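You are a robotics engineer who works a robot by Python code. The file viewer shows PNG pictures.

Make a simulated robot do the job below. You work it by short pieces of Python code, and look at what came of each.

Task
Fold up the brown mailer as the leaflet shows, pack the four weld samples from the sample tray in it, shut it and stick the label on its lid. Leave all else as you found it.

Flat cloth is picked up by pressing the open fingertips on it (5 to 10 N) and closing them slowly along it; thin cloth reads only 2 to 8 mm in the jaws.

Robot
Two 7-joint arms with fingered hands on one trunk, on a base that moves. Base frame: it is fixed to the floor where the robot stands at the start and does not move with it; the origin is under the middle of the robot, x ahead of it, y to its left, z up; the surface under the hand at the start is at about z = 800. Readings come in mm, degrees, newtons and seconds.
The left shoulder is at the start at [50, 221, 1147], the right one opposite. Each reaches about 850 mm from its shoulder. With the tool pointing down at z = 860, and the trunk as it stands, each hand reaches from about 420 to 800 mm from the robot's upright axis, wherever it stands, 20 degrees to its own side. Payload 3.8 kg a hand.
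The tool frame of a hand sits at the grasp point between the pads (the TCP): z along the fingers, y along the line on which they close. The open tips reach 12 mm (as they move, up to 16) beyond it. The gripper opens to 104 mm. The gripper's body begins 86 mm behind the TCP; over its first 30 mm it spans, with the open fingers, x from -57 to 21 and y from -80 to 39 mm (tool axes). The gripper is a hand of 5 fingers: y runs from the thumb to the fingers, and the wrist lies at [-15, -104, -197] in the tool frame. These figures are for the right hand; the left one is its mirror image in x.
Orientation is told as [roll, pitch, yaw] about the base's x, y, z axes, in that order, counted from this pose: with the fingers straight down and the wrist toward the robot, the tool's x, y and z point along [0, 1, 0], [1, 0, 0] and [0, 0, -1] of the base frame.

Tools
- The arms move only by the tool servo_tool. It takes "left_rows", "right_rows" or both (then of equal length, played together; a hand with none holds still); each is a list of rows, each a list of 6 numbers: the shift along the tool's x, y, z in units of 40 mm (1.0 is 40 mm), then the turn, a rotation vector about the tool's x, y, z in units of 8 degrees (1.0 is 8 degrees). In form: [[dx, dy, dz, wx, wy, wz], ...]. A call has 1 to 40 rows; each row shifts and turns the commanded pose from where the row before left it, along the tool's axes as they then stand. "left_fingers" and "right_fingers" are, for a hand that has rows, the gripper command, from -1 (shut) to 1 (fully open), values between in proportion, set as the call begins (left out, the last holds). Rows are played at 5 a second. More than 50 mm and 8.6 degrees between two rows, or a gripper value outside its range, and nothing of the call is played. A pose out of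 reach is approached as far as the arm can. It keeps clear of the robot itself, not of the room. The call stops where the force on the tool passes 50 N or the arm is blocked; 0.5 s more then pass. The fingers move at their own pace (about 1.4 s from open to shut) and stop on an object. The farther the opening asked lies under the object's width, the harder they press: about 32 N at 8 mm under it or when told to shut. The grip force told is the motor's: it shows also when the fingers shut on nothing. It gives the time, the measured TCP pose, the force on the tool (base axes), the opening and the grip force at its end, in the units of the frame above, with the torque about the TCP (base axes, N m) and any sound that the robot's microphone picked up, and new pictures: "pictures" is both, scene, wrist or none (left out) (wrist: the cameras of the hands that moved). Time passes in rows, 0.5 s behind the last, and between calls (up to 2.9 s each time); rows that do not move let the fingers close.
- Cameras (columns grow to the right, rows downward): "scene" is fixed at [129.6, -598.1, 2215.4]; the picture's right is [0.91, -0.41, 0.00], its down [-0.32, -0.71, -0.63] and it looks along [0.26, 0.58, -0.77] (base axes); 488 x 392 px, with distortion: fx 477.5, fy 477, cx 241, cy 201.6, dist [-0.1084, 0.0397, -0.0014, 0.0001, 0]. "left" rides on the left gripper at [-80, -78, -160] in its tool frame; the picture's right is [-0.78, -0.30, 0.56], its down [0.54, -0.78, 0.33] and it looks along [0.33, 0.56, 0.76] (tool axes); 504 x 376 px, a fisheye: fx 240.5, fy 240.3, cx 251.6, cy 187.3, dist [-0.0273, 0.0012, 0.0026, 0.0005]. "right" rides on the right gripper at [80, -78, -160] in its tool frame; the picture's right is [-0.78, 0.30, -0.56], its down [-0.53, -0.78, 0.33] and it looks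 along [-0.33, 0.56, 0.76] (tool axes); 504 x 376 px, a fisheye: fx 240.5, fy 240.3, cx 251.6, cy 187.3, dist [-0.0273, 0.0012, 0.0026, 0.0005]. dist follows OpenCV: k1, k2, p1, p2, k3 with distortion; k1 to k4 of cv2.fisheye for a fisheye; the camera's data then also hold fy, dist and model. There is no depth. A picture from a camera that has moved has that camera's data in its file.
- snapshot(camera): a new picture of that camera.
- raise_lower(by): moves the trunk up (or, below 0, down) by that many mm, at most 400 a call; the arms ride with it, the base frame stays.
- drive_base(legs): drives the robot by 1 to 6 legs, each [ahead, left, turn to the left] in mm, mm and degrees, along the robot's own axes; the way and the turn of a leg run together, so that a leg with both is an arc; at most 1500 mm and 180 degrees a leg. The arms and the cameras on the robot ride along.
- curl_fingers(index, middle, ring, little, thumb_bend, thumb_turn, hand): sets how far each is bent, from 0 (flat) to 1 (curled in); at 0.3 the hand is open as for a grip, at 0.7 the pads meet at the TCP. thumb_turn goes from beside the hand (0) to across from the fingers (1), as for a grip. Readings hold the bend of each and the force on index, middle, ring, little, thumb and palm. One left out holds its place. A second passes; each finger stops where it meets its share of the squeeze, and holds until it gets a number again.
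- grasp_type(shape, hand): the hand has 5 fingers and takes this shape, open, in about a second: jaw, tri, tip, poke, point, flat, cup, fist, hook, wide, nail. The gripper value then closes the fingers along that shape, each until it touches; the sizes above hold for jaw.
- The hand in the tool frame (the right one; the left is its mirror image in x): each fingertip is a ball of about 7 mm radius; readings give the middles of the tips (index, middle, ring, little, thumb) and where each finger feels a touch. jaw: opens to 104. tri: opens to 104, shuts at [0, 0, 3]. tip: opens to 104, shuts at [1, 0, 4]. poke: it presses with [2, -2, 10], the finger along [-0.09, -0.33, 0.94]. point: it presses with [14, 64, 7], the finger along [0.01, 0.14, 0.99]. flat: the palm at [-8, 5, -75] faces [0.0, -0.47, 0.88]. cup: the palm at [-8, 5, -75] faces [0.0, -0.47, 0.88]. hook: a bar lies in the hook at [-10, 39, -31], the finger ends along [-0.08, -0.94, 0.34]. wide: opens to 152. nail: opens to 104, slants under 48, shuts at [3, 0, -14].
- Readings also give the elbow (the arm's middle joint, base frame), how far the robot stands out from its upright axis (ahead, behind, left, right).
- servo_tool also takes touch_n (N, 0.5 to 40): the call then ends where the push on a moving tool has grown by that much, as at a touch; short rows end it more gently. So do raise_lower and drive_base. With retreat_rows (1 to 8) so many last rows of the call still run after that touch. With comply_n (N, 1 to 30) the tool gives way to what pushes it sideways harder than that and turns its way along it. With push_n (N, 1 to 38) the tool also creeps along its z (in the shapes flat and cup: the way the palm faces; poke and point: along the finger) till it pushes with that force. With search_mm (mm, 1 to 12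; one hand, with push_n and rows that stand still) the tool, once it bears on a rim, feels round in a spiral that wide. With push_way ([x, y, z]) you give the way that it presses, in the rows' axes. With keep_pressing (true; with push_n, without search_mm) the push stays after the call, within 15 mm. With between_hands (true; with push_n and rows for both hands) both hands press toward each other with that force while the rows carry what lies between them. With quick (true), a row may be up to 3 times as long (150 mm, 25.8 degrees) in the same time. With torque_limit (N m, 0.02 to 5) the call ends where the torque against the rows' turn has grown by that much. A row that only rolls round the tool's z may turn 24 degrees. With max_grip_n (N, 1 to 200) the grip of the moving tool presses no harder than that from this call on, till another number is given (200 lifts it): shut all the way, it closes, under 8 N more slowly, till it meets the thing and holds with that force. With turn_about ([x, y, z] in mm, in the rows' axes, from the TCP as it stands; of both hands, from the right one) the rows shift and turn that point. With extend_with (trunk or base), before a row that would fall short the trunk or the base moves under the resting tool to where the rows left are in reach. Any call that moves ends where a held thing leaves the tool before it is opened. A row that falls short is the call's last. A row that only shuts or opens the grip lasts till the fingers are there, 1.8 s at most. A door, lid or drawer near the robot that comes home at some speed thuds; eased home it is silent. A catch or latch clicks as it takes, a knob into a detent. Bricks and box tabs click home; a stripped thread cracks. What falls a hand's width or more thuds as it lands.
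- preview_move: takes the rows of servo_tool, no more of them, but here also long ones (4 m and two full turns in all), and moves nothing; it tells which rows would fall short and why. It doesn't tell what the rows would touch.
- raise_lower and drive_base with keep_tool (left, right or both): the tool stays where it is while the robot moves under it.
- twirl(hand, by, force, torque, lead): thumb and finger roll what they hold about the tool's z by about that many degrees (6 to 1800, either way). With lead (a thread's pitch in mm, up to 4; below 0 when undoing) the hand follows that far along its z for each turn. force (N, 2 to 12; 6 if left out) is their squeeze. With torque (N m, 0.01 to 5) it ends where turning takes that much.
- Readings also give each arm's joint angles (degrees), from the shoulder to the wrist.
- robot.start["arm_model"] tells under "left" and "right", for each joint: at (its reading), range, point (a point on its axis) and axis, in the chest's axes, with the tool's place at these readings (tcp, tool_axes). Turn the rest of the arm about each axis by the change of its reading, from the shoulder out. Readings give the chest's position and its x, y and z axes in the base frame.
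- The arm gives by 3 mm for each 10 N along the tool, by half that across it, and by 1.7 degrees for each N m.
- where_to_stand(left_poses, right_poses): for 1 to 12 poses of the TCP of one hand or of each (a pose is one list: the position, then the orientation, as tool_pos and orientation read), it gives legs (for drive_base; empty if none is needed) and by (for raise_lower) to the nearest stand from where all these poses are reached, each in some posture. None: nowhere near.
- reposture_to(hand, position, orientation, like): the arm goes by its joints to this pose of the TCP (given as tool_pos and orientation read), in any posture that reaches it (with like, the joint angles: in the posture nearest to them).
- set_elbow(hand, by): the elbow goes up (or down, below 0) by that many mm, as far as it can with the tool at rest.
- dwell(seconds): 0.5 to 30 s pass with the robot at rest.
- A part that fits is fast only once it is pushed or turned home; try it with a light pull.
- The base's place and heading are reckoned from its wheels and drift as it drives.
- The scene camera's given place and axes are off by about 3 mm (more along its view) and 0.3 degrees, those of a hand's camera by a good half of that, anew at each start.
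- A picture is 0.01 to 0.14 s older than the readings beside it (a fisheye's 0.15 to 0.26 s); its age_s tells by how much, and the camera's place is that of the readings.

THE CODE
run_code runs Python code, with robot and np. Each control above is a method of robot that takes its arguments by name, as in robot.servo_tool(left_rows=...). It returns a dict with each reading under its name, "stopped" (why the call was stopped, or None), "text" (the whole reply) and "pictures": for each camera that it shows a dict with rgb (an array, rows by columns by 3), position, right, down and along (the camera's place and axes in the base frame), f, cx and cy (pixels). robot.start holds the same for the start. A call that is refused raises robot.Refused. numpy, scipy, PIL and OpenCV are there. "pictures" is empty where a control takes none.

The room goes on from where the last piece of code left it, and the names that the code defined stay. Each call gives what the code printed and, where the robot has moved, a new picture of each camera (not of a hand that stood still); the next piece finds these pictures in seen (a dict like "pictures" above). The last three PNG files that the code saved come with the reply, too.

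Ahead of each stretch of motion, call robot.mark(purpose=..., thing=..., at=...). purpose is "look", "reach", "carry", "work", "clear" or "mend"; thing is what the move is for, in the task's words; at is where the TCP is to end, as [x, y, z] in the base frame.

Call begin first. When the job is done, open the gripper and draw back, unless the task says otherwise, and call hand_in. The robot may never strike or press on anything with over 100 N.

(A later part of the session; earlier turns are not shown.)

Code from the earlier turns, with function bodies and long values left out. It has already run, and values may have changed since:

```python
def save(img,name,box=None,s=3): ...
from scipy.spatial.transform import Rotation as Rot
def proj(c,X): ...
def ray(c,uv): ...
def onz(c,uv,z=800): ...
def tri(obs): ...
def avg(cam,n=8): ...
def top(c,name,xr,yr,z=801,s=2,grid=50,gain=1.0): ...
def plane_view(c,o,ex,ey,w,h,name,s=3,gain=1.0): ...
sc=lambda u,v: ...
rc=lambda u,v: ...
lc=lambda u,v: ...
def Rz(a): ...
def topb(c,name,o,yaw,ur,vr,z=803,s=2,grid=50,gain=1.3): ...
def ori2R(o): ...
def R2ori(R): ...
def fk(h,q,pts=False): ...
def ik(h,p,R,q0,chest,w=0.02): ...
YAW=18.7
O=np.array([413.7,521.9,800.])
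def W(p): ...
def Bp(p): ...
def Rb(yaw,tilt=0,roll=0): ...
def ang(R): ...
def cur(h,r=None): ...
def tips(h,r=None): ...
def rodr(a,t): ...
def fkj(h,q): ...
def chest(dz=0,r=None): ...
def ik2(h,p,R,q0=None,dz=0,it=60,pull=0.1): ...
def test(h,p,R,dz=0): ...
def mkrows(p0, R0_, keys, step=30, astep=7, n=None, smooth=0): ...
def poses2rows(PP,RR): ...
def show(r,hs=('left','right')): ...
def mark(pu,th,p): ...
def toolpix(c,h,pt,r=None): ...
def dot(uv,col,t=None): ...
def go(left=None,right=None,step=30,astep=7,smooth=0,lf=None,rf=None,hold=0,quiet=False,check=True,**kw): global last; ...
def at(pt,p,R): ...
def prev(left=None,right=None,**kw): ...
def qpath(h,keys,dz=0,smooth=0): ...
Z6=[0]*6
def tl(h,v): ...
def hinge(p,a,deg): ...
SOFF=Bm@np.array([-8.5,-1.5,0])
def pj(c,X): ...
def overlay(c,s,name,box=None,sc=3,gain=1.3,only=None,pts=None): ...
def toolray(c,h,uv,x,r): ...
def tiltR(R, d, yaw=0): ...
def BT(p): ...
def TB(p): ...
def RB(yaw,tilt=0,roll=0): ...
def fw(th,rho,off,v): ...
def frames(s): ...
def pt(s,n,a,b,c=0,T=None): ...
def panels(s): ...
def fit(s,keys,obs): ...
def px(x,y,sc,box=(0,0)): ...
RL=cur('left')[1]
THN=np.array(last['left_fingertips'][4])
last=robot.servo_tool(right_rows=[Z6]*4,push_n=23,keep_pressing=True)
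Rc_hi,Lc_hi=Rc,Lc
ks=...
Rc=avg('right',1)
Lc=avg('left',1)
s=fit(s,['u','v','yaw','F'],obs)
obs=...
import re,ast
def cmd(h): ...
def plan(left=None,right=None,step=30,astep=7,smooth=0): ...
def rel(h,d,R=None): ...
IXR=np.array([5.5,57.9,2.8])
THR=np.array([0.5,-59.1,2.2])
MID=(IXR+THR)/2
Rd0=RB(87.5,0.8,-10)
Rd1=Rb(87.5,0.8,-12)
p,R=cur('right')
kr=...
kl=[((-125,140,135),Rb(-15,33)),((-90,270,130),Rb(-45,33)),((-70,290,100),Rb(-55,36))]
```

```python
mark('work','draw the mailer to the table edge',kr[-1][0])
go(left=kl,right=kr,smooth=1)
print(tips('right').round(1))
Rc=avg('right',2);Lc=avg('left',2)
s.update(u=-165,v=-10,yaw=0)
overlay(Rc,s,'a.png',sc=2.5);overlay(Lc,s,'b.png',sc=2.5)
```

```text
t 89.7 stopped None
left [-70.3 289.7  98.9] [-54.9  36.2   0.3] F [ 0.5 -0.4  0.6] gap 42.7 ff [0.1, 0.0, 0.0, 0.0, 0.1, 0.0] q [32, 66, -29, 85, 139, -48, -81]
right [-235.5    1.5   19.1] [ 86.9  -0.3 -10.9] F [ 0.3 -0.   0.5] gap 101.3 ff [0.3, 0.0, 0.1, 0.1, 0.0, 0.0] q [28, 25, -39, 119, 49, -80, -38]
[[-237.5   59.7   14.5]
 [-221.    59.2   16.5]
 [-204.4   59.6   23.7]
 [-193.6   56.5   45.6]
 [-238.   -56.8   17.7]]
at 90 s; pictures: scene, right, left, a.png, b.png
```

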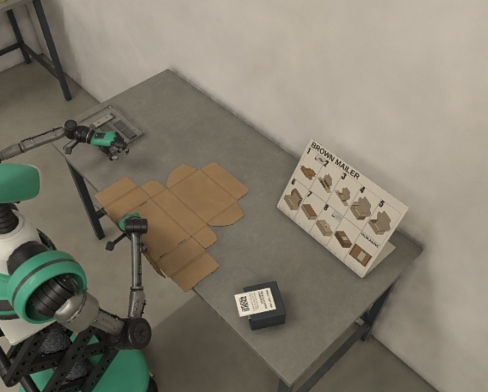

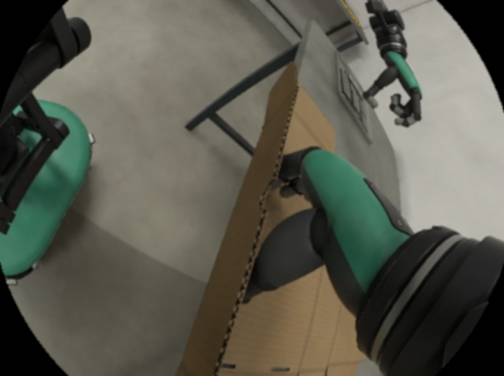

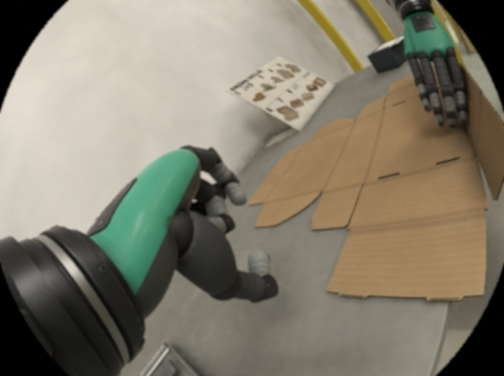

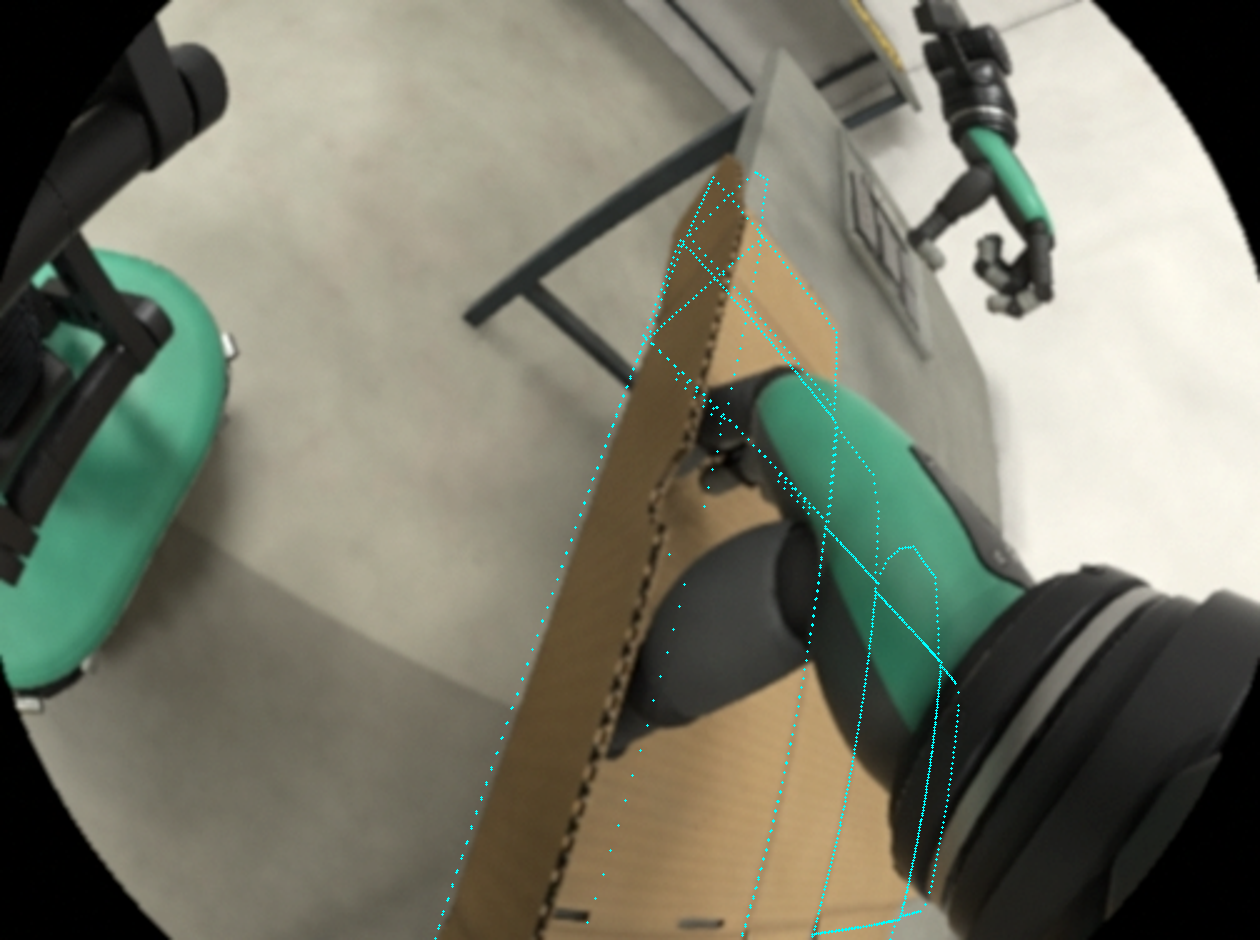

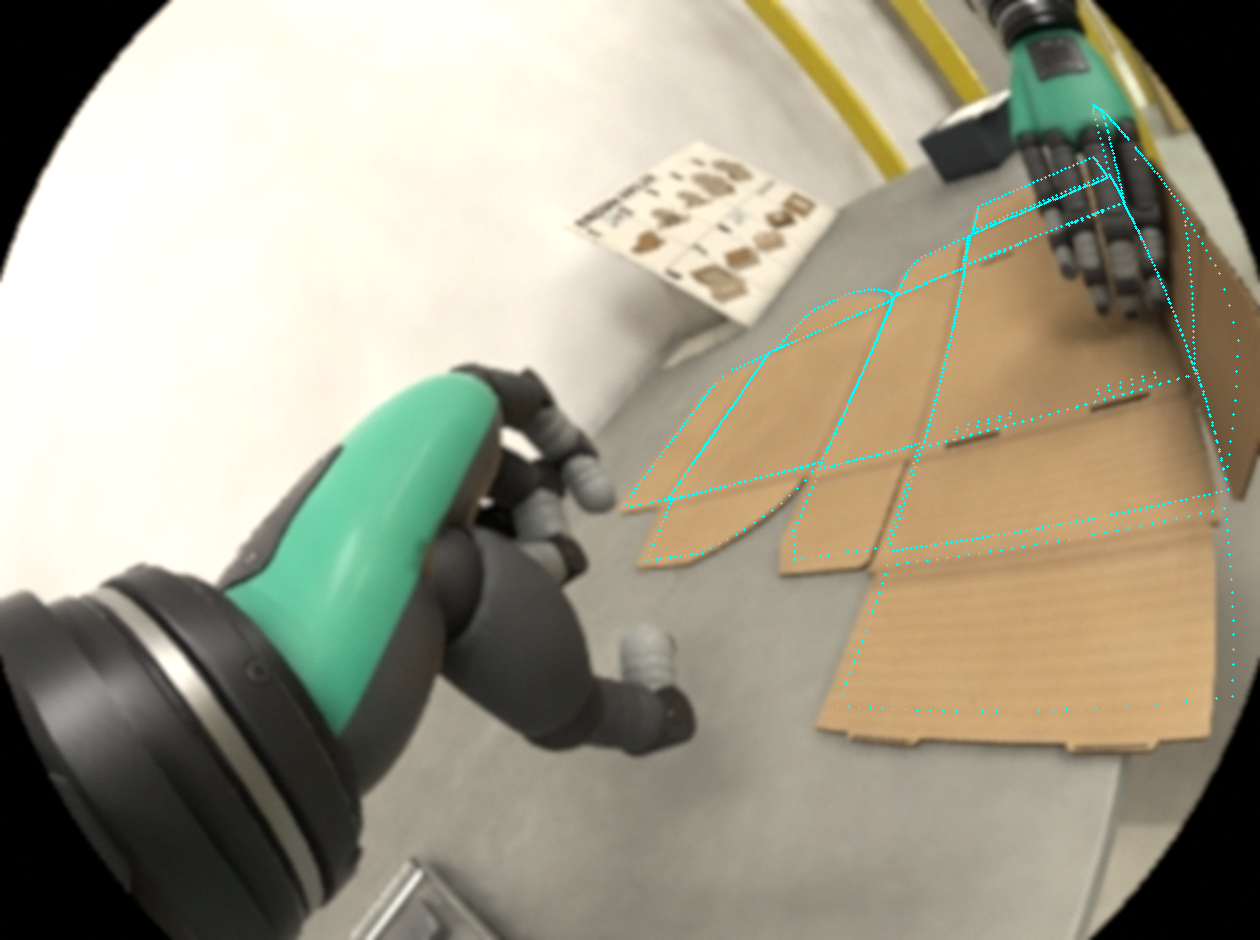

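```python
obs=[(Lc,px(947,445,2.5),('base',59,119,1.5)),(Lc,px(998,434,2.5),('base',26,119,1.5)),(Lc,px(1092,408,2.5),('base',-26,119,1.5)),(Lc,px(1146,395,2.5),('base',-59,119,1.5)),(Lc,px(818,727,2.5),('Il',76,286,1.5)),(Lc,px(1211,736,2.5),('Il',-76,286,1.5)),(Lc,px(639,566,2.5),('Dl',287,184,1.5)),(Lc,px(905,272,2.5),('EBr',154,-175,1.5))]
s=fit(s,['u','v','yaw'],obs[:7])
topb(Lc,'a.png',O,YAW,(-300,250),(-300,350),s=2,z=802);
Sc=avg('scene',3);topb(Sc,'b.png',O+SOFF,YAW,(-300,250),(-320,320),s=2);
print(last['left_elbow'],Bp(last['left_elbow']))
```

```text
{'u': -161.7, 'v': 1.8, 'yaw': -0.6} res [0.0, -0.2, 1.1, -1.1, -0.4, 0.1, 1.6, -1.0, -2.3, -0.4, 0.2, -0.2, -1.5, 0.8]
[-217.0, 816.8, 1032.9] [-502.85675125  481.54292407  232.9       ]
at 90 s; pictures: a.png, b.png
```

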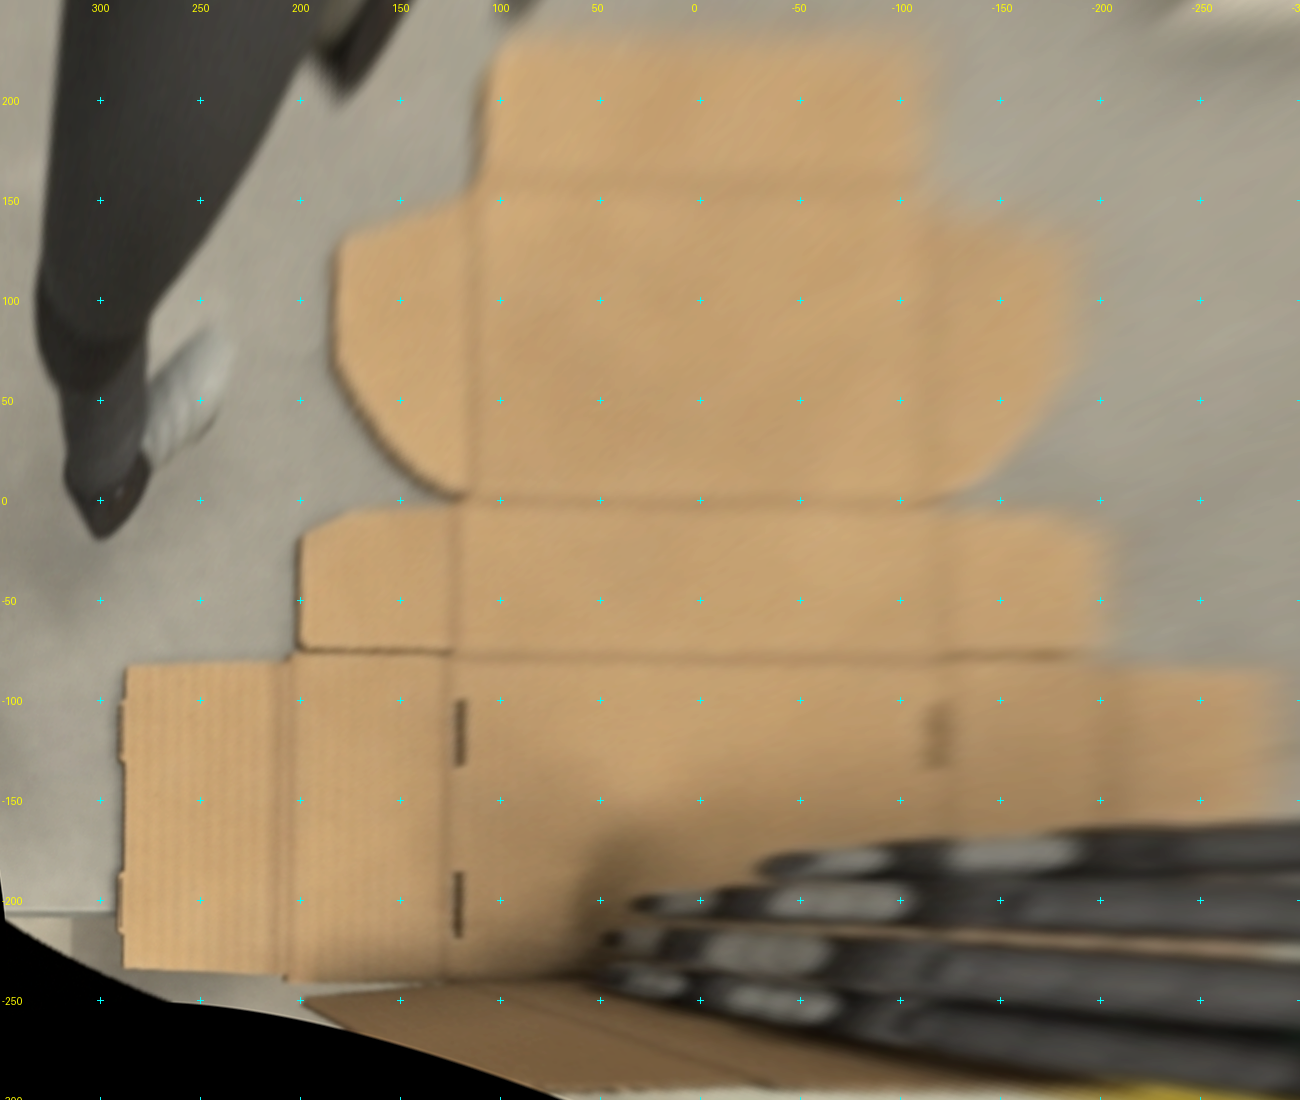

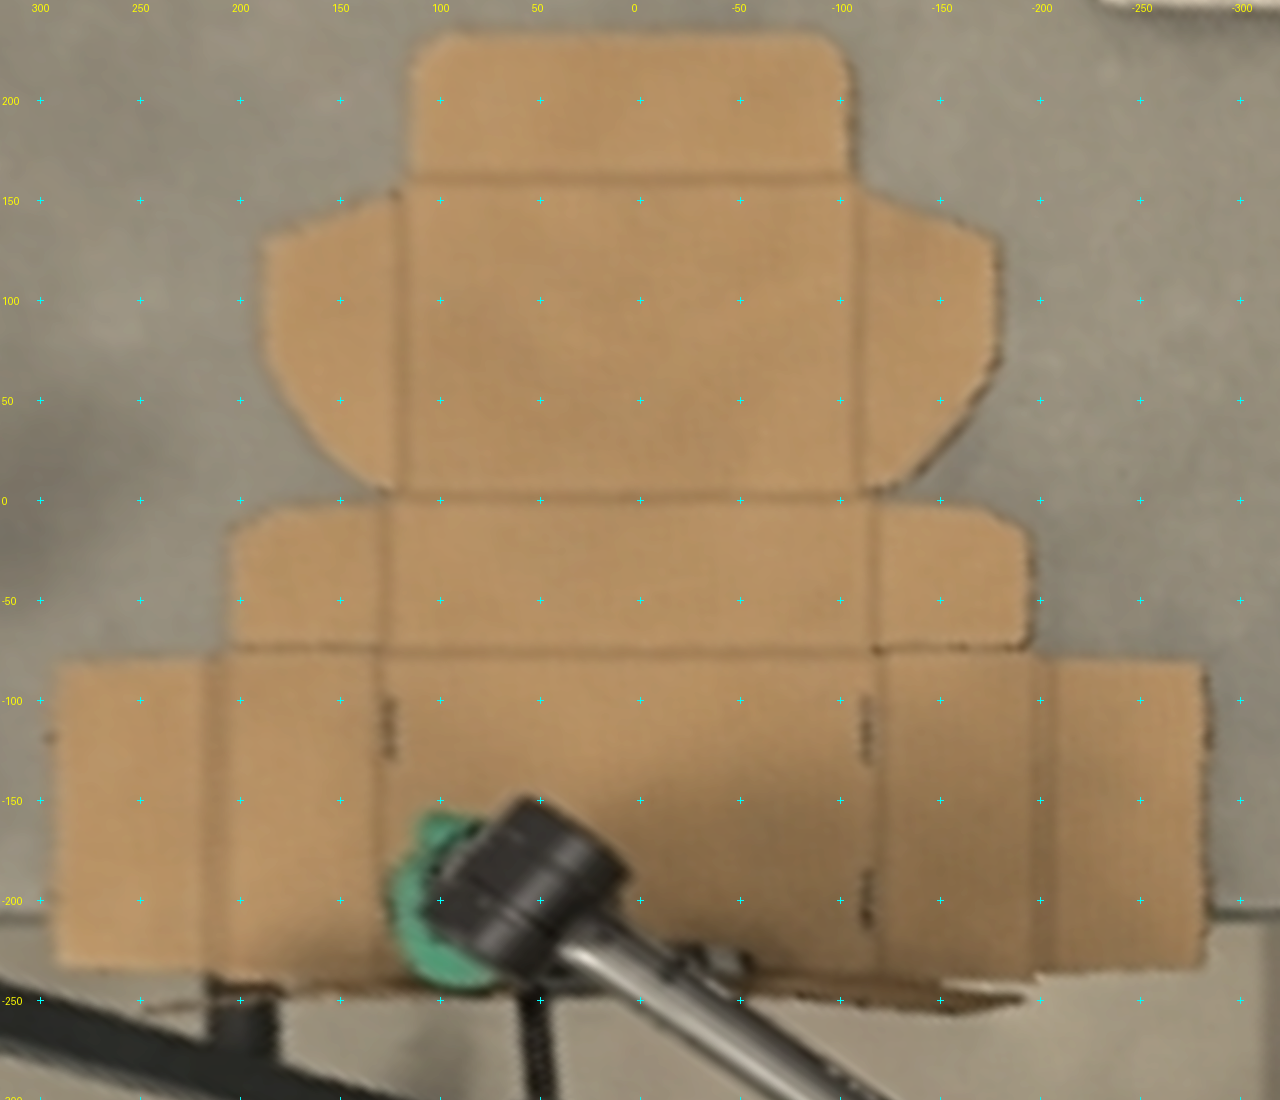

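```python
s.update(u=-160.5,v=2,yaw=-0.4)
mark('reach','lid and back wall of the mailer',cur('left')[0])
last=robot.grasp_type(shape='flat',hand='left');show(last,['left'])
print(last['left_fingertips'],last['left_bend'])
FT=np.array(last['left_fingertips'])
for tl_ in (28,22): print(tl_,(FT@Rb(0,tl_).T).round(0).tolist(),(Rb(0,tl_)@[15,-104,-197]).round(0),(Rb(0,tl_)@[8,5,-75]).round(0),(Rb(0,tl_)@[-80,-78,-160]).round(0))
Rc=avg('right',2);Lc=avg('left',2)
overlay(Rc,None,'a.png',box=(330,0,470,150),sc=7)
```

```text
t 90.6 stopped None
left [-70.2 289.8  99.3] [-54.9  36.2   0.3] F [ 0.3  0.1 -0.3] gap 96.0 ff [0.0, 0.0, 0.0, 0.0, 0.0, 0.0] q [32, 66, -29, 85, 139, -48, -81]
[[-9.7, 94.5, -22.6], [9.7, 104.5, -15.3], [32.4, 89.0, -16.1], [54.7, 67.6, -28.8], [-48.2, 52.2, -46.0]] [0.02, 0.02, 0.08, 0.14, 0.34, 0.2]
28 [[73.0, -10.0, 64.0], [85.0, 10.0, 63.0], [71.0, 32.0, 56.0], [46.0, 55.0, 57.0], [24.0, -48.0, 65.0]] [-184.   15.  125.] [-31.   8.  69.] [-144.  -80.  105.]
22 [[79.0, -10.0, 56.0], [91.0, 10.0, 53.0], [76.0, 32.0, 48.0], [52.0, 55.0, 52.0], [31.0, -48.0, 62.0]] [-170.   15.  144.] [-23.   8.  71.] [-132.  -80.  119.]
at 91 s; pictures: scene, left, a.png
```

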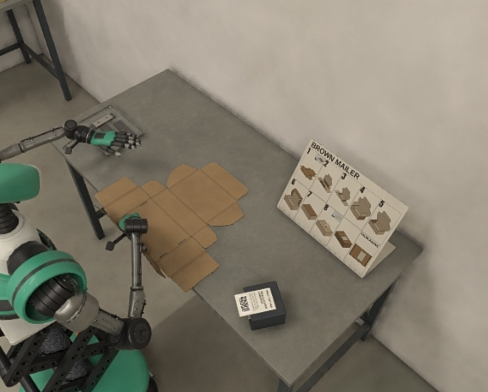

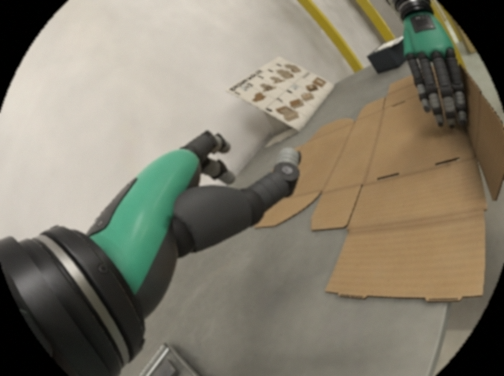

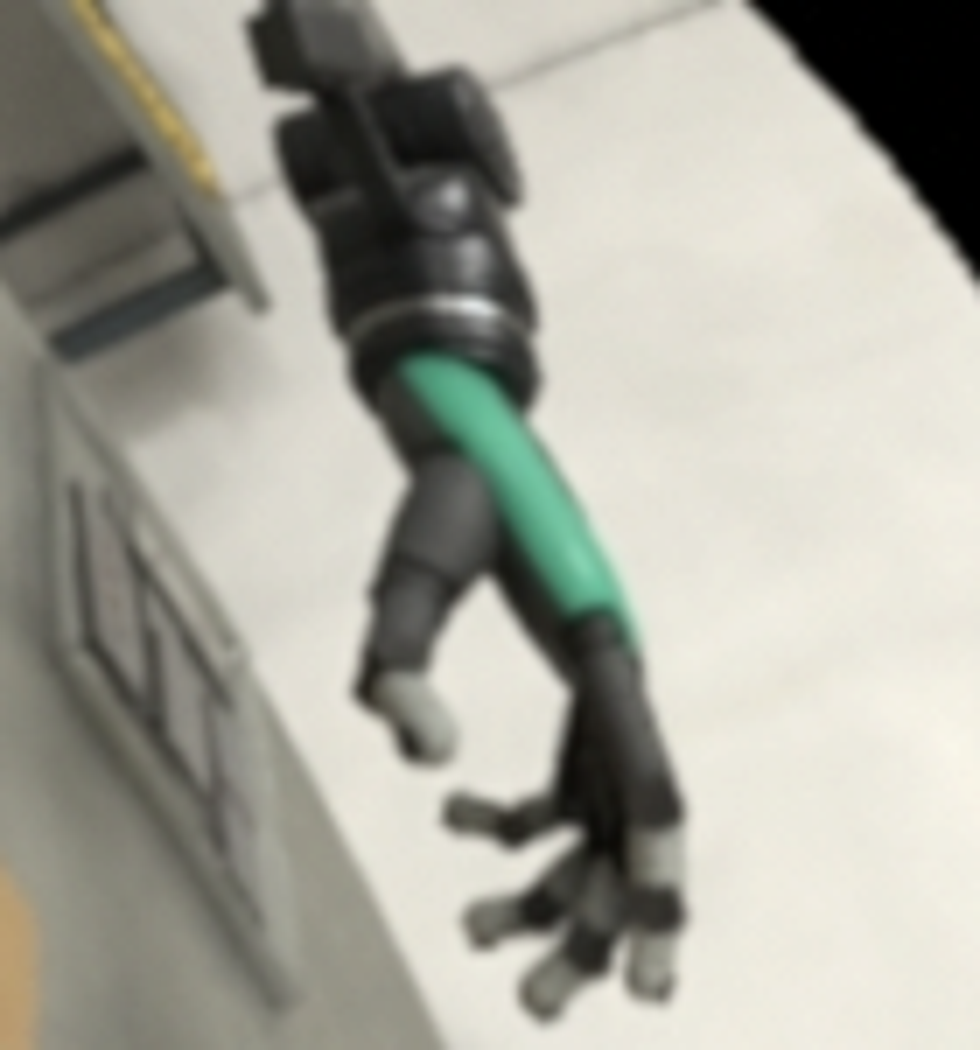

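```python
mark('reach','lid and back wall of the mailer',cur('left')[0]+[90,0,0])
last=robot.drive_base(legs=[[90,0,0]],keep_tool='right');show(last)
print(last['left_fingertips'],last['left_bend']);print(Bp(last['chest position']),Bp(last['left_elbow']),Bp(last['right_elbow']))
FT=np.array(last['left_fingertips']);print((FT@Rb(0,28).T).round(0).tolist())
Rc=avg('right',2);Lc=avg('left',2)
topb(Lc,'a.png',O,YAW,(-300,250),(-300,350),s=2,z=802);
overlay(Rc,s,'b.png',sc=2.5)
```

```text
t 93.4 stopped None
left [ 18.5 288.3 100.6] [-55.1  36.1   0.4] F [-0.4 -0.2  0. ] gap 96.0 ff [0.0, 0.0, 0.1, 0.0, 0.0, 0.0] q [32, 66, -29, 85, 139, -48, -81]
right [-236.6   -0.6   19.5] [ 86.8  -0.3 -10.9] F [-0.9 -0.  -0.3] gap 103.7 ff [0.2, 0.1, 0.1, 0.1, 0.0, 0.1] q [17, 30, -42, 135, 41, -80, -30]
[[-12.5, 95.9, -23.6], [10.0, 106.1, -20.1], [32.8, 97.3, -23.6], [54.9, 76.1, -36.6], [-41.7, 56.4, -46.9]] [0.0, 0.0, 0.0, 0.0, 0.32, 0.0]
[-535.00801256   -1.76252427  351.6       ] [-414.36646565  476.61145826  238.6       ] [-434.30626864 -354.25689128   90.9       ]
[[74.0, -12.0, 66.0], [84.0, 10.0, 68.0], [75.0, 33.0, 67.0], [50.0, 55.0, 68.0], [28.0, -42.0, 68.0]]
at 93 s; pictures: scene, left, a.png, b.png
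```

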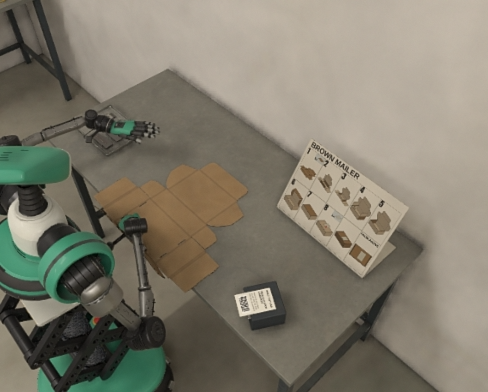

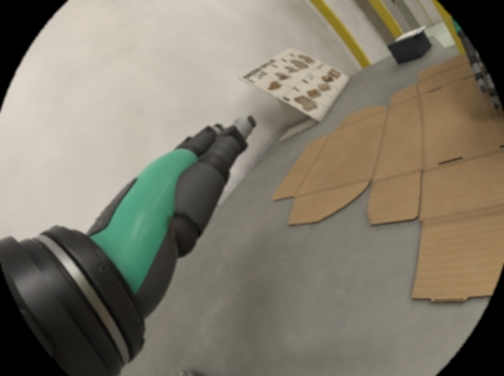

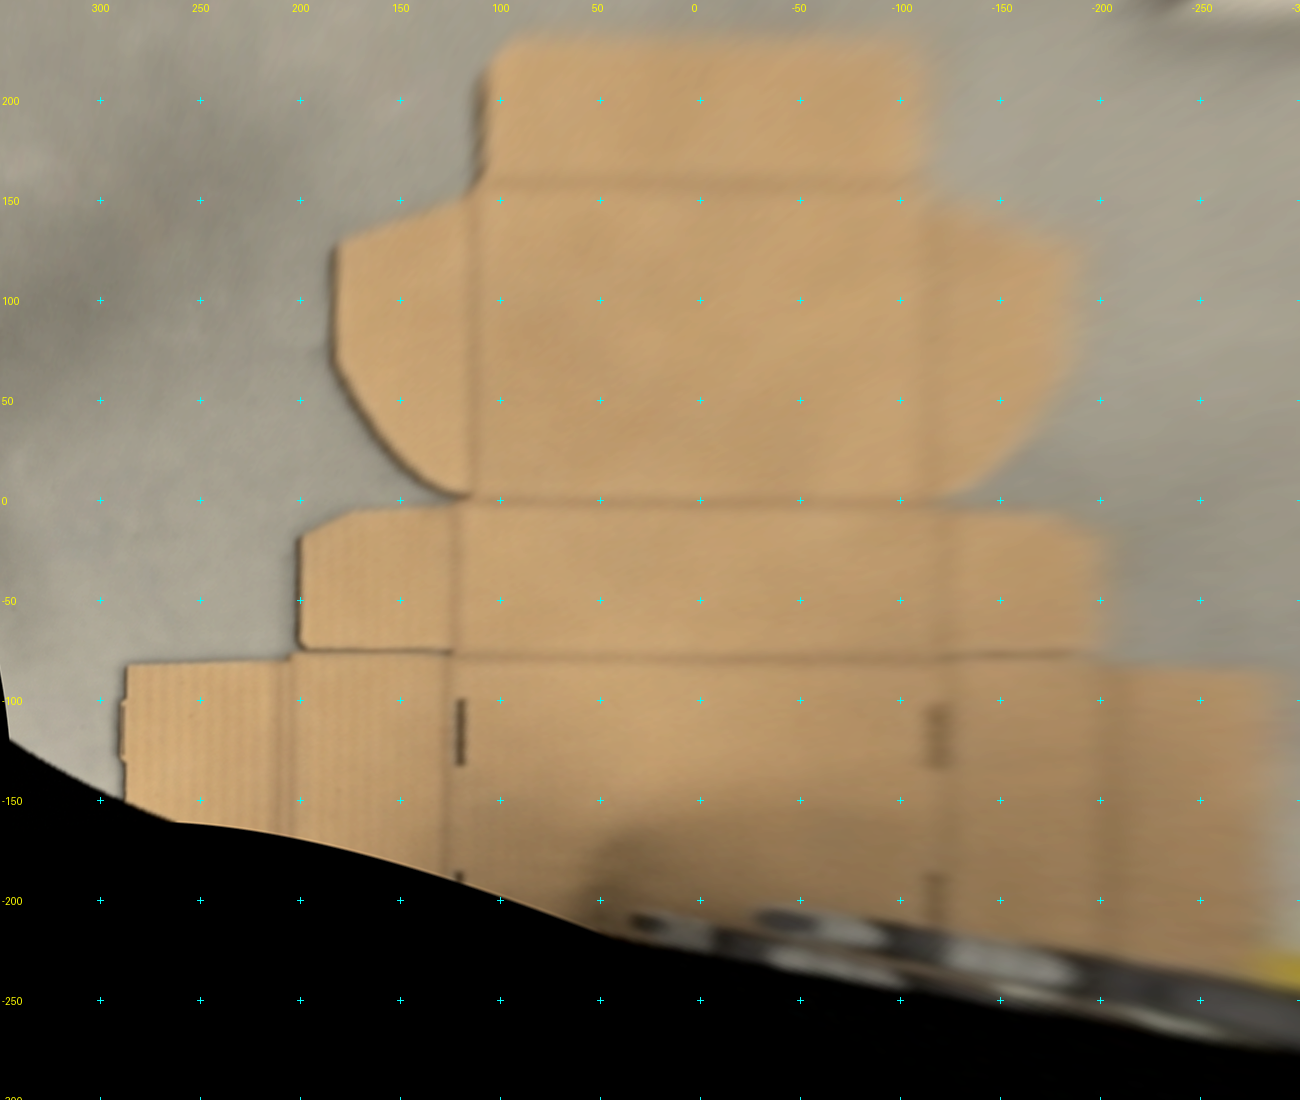

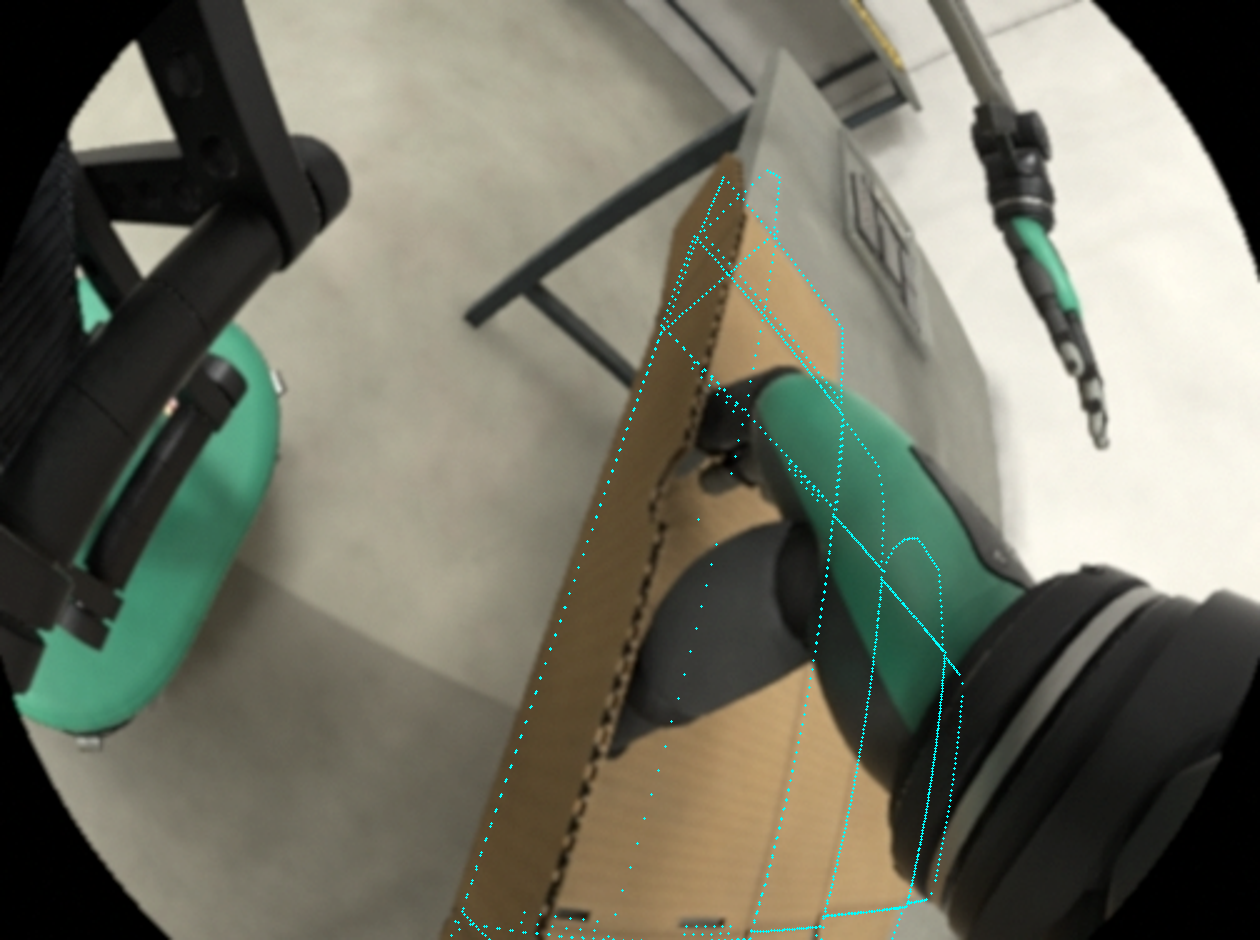

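```python
IXF=FT[0].copy();THF=np.array([-47,38,-57.])   # index tip, thumb knuckle of the flat left hand
def bw(th,rho,off,v):
    a=np.radians(th);return BT((81+rho*np.cos(a)+off*np.sin(a),v,1.7+rho*np.sin(a)-off*np.cos(a)))
Rin=Rb(-65,23)
kpre=[at(IXF,BT((212,212,60)),Rin),at(IXF,BT((214,206,15)),Rin)+(18,)]
kin=[at(IXF,BT((250,125,14)),Rin)]
p,R=kin[0];print(TB(p+R@THF))
def arcB(t):
    f=min(1,t/60);return at(THF,bw(t,118,12,165-52*min(1,max(0,(t-10)/40))),Rb(-68-20*f,24+3*f))
karc=[arcB(t) for t in range(18,141,6)]+[arcB(140)]
prev(left=kpre+kin+karc)
qpath('left',kpre+kin+karc)
```

```text
[190.37609399 170.13591238  22.12152977]
20 rows: every row is in reach
[ 19. 288. 101.] [-55.1  36.1   0.4] e0 [ 27.  60. -18.  85. 129. -52. -75.] d497
[ 22. 289.  72.] [-58.   32.4   0.6] e0 [ 29.  52. -15.  80. 118. -60. -74.] d514
[ 26. 289.  44.] [-60.9  28.6   0.5] e0 [ 32.  47. -14.  74. 110. -66. -76.] d532
[ 29. 289.  15.] [-63.6  24.9   0.2] e0 [ 36.  42. -14.  67. 103. -72. -78.] d550
[ 31. 288.  -7.] [-65.  23.   0.] e0 [ 38.  38. -13.  62.  99. -74. -81.] d562
[ 32. 286. -24.] [-65.  23.   0.] e0 [ 37.  36. -11.  59.  96. -75. -83.] d568
[ 33. 284. -41.] [-65.  23.   0.] e0 [ 38.  33.  -9.  56.  93. -76. -86.] d575
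[ 42. 261. -44.] [-65.  23.   0.] e0 [ 39.  30.  -9.  56.  90. -75. -85.] d576
[ 54. 235. -45.] [-65.  23.   0.] e0 [ 40.  26.  -9.  55.  86. -74. -84.] d577
[ 65. 209. -45.] [-65.  23.   0.] e0 [ 42.  23.  -9.  54.  83. -72. -82.] d579
[ 74. 189. -43.] [-69.8  24.   -0. ] e0 [ 48.  20.  -9.  45.  82. -76. -88.] d596
[ 78. 172. -33.] [-75.3  25.1  -0. ] e0 [ 54.  17.  -9.  36.  82. -80. -93.] d608
[ 71. 154. -12.] [-79.   25.7  -0. ] e0 [ 53.  16.  -9.  42.  81. -83. -91.] d601
[ 60. 136.   7.] [-82.7  26.2  -0. ] e0 [ 52.  16. -10.  47.  81. -86. -88.] d592
[ 42. 125.  26.] [-87.   26.8  -0. ] e0 [ 50.  17. -11.  54.  83. -90. -85.] d581
[ 18. 124.  41.] [-88.  27.   0.] e0 [ 45.  19. -11.  65.  86. -90. -80.] d556
[ -9. 124.  50.] [-88.  27.   0.] e0 [ 39.  23. -11.  75.  89. -90. -75.] d528
[-38. 124.  52.] [-88.  27.   0.] e0 [ 34.  26. -11.  84.  91. -88. -72.] d501
[-66. 124.  47.] [-88.  27.   0.] e0 [ 28.  28. -10.  91.  93. -86. -70.] d477
[-92. 124.  36.] [-88.  27.   0.] e0 [ 22.  30.  -9.  97.  94. -84. -71.] d457
[-115.  125.   19.] [-88.  27.   0.] e0 [ 16.  31.  -8. 100.  94. -82. -72.] d444
at 93 s; pictures: scene
```

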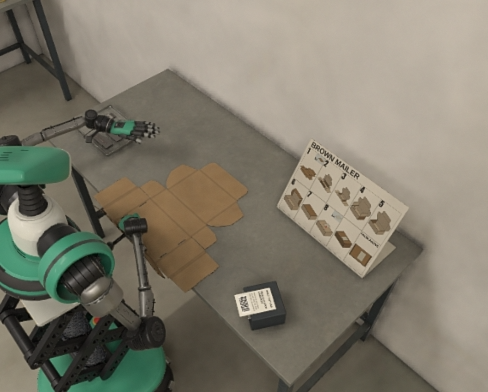

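```python
Rd2=Rb(87.5,0.8,-17)
kr=[at(MID,(-236,0,12),Rd2)]
mark('reach','lid and back wall of the mailer',kpre[-1][0])
go(left=kpre,right=kr,smooth=1)
mark('work','tip the mailer over the table edge',at(MID,(-235.5,0,3),Rd2)[0])
go(right=[at(MID,(-235.5,0,2.5),Rd2)],step=2,hold=2)
print(tips('right').round(1),tips('left').round(1))
Rc=avg('right',1);Lc=avg('left',2)
overlay(Lc,s,'a.png',sc=2.5)
```

```text
t 95.2 stopped None
left [ 32.4 283.1 -45. ] [-65.4  23.1   0.1] F [ 0.2 -0.2 -0.3] gap 0.2 ff [0.0, 0.1, 0.0, 0.0, 0.0, 0.1] q [46, 46, -42, 55, 123, -63, -91]
right [-233.4   -0.3   16.1] [ 87.5   0.7 -17. ] F [-0.2  0.2 -0.3] gap 98.5 ff [0.0, 0.0, 0.0, 0.0, 0.4, 0.1] q [14, 33, -44, 137, 36, -74, -33]
t 97.0 stopped None
right [-233.5    1.1    8.3] [ 87.6   1.3 -17.1] F [-2.1 -2.5  6.7] gap 103.5 ff [0.9, 4.7, 0.1, 0.1, 1.6, 0.0] q [14, 33, -44, 136, 35, -72, -34]
  ! left_mean force: [0.08, -0.33, 0.11]
  ! right_mean force: [-0.83, -2.2, 6.33]
[[-235.8   59.2    5.1]
 [-219.5   59.     8.6]
 [-203.8   59.4   17.6]
 [-195.4   56.    40.5]
 [-235.3  -59.5    5.5]] [[ 53.3 205.9  14.5]
 [ 79.3 205.7  14.9]
 [ 95.  223.6  15.1]
 [104.8 255.2  18.8]
 [  9.7 236.   21.2]]
at 97 s; pictures: scene, right, left, a.png
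```

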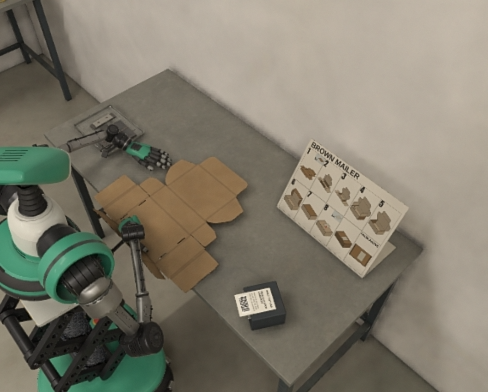

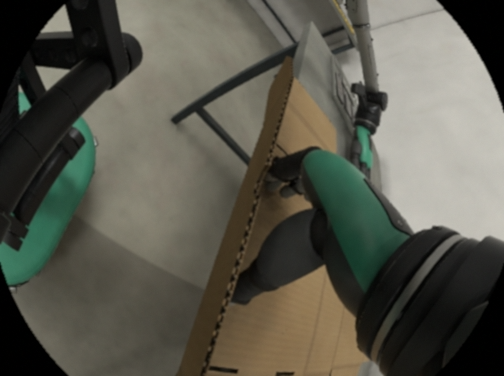

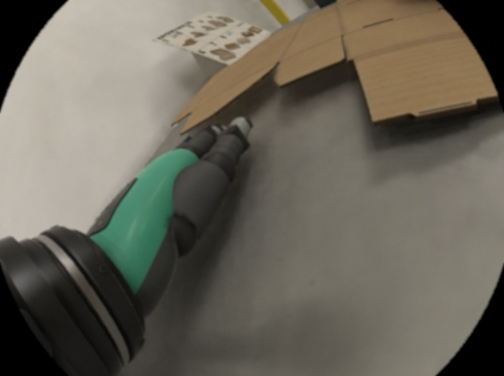

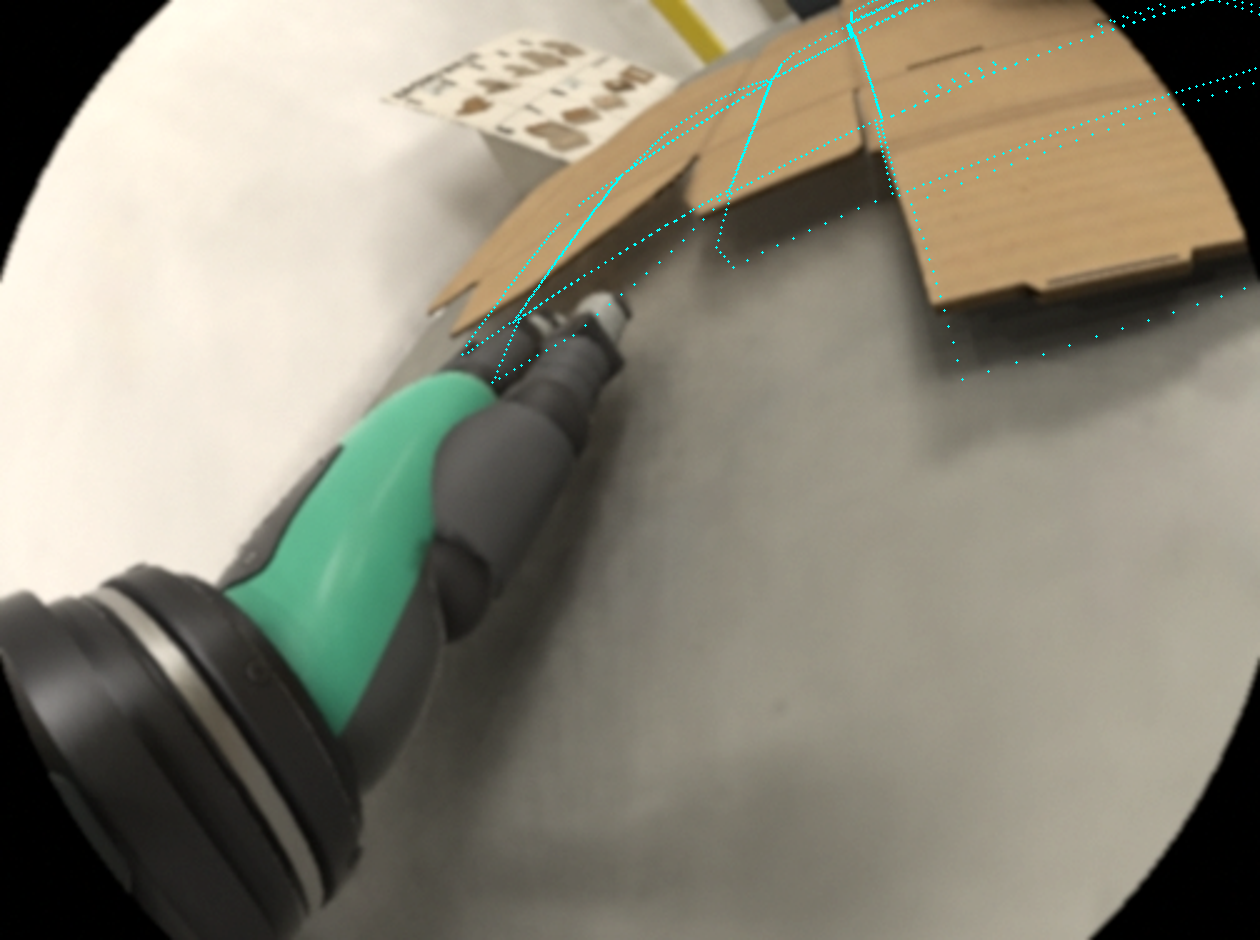

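```python
obs=[(Lc,px(932,303,2.5),('Il',76,286,0)),(Lc,px(862,148,2.5),('EBl',84,199,0)),(Lc,px(703,214,2.5),('EBl',142,199,0)),(Lc,px(453,333,2.5),('Dl',287,184,0)),(Lc,px(908,69,2.5),('base',59,119,1.5)),(Lc,px(983,48,2.5),('base',26,119,1.5)),(Lc,px(697,156,2.5),('Dl',161,114,0))]
t=fit(dict(s,pitch=9,z=7),['u','v','pitch','z','B','L'],obs)
for f in [('Dl',227,184),('Dl',287,184),('Dl',198,167),('L',240,114),('EBl',142,199)]: print(f,pt(t,*f,-1.7).round(0))
overlay(Lc,t,'a.png',sc=2.5)
```

```text
{'u': -159.2, 'v': -3.4, 'pitch': 8.4, 'z': 2.4, 'B': -3.8, 'L': 0.3} res [-1.1, 0.1, 1.5, -0.1, -0.9, 0.7, -0.1, 0.1, 0.4, -0.7, -0.1, 0.3, 1.5, -1.2]
('Dl', 227, 184) [ 68. 179.  26.]
('Dl', 287, 184) [128. 179.  31.]
('Dl', 198, 167) [ 39. 162.  24.]
('L', 240, 114) [ 80. 109.  27.]
('EBl', 142, 199) [-17. 195.  19.]
at 97 s; pictures: a.png
```

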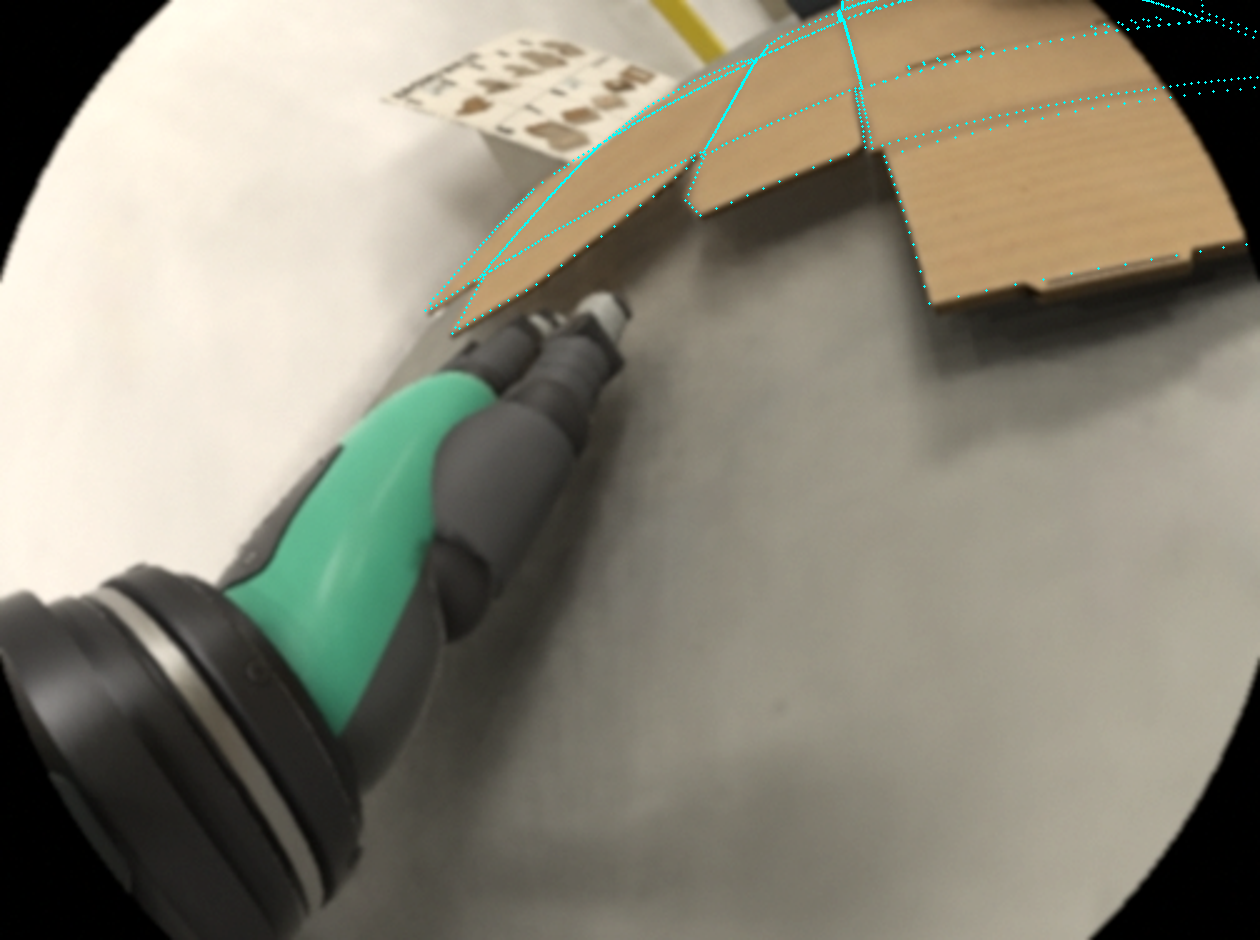

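```python
kin=[at(IXF,BT((220,197,12.5)),Rin)+(6,),at(IXF,BT((250,128,12.5)),Rin)]
mark('reach','lid and back wall of the mailer',kin[-1][0])
go(left=kin,right=[rel('right',(0,0,-3))+(1.5,),rel('right',(0,0,-3.2))+(0.05,)],step=15)
print(tips('left').round(1))
```

```text
t 99.6 stopped None
left [ 69.1 205.  -47.3] [-64.8  23.1   0.1] F [ 0.3  0.5 -0.1] gap 0.2 ff [0.0, 0.0, 0.0, 0.1, 0.0, 0.0] q [51, 37, -45, 53, 116, -57, -86]
right [-233.3    1.     5.8] [ 87.8   1.6 -17.4] F [-2.3 -1.9  7.3] gap 96.3 ff [0.1, 6.7, 0.1, 0.1, 1.2, 0.1] q [13, 34, -44, 136, 36, -71, -34]
[[ 91.3 128.2  12. ]
 [117.4 128.3  12.4]
 [132.9 146.3  12.6]
 [142.4 178.   16.3]
 [ 47.4 157.8  18.7]]
at 100 s; pictures: scene, right, left
```

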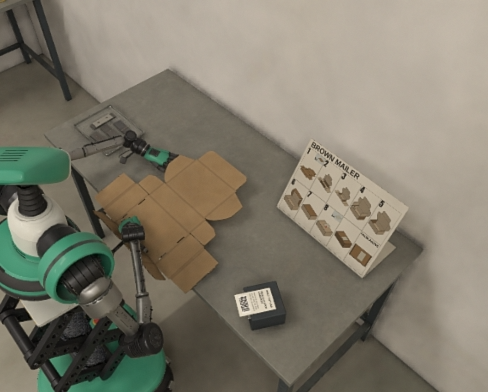

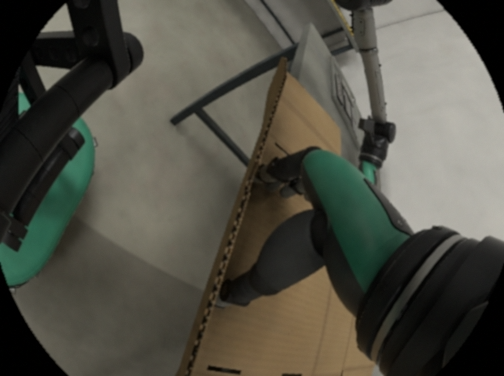

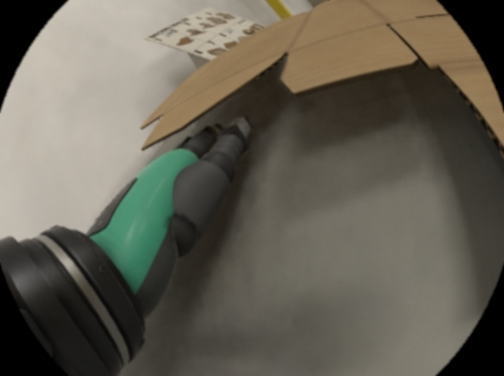

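```python
RF=RB(90,26.5,0)
# thumb side a little higher: turn about the fingers' line
RF=Rz(90+s['yaw'])@rodr(np.array([1.,0,0]),np.radians(2.5))@Rb(0,26.5)
FTR=FT*[-1,1,1];print((FTR@RF.T).round(1))
pf=BT((-14,-100,0))
kr=[rel('right',(1,0,14))+(6,),((-215,-30,35),Rb(88,10,-8)),(pf+[0,0,52],RF)]
prev(right=kr+[(pf+[0,0,-56],RF)])
mark('work','hold the mailer base down',pf+[0,0,-54])
go(right=kr,step=25,smooth=1)
last=robot.grasp_type(shape='flat',hand='right')
go(right=[(pf+[0,0,-38],RF)],step=25,hold=1)
print(tips('right').round(1));show(last,['left'])
Rc=avg('right',1);Lc=avg('left',1)
overlay(Rc,s,'a.png',sc=2.5)
```

```text
[[ -9.2  75.4  64.4]
 [ 13.4  85.9  64.8]
 [ 36.1  76.3  63. ]
 [ 58.1  51.4  64.3]
 [-38.5  29.8  68.9]]
11 rows: every row is in reach
t 103.9 stopped None
right [-175.   -99.1   52.9] [87.9 26.   3. ] F [-0.5 -0.2  0.5] gap 103.0 ff [0.0, 0.0, 0.1, 0.1, 0.0, 0.1] q [13, 40, -14, 115, 98, -75, -61]
t 106.3 stopped None
right [-174.3  -98.9  -38.6] [88.7 26.4  2.7] F [ 0.   0.4 -0.2] gap 0.1 ff [0.0, 0.0, 0.1, 0.1, 0.0, 0.0] q [10, 36, -18, 103, 96, -72, -76]
[[-182.7  -25.2   21.9]
 [-160.7  -12.3   24.6]
 [-138.   -22.8   24.7]
 [-117.1  -49.    20.9]
 [-212.7  -69.    30.2]]
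t 106.3 stopped None
left [ 68.4 205.1 -48.3] [-64.8  23.    0.1] F [-0.2 -0.2 -0.8] gap 96.2 ff [0.5, 0.0, 0.0, 0.0, 0.0, 0.1] q [51, 37, -45, 53, 116, -57, -86]
at 106 s; pictures: scene, right, left, a.png
```

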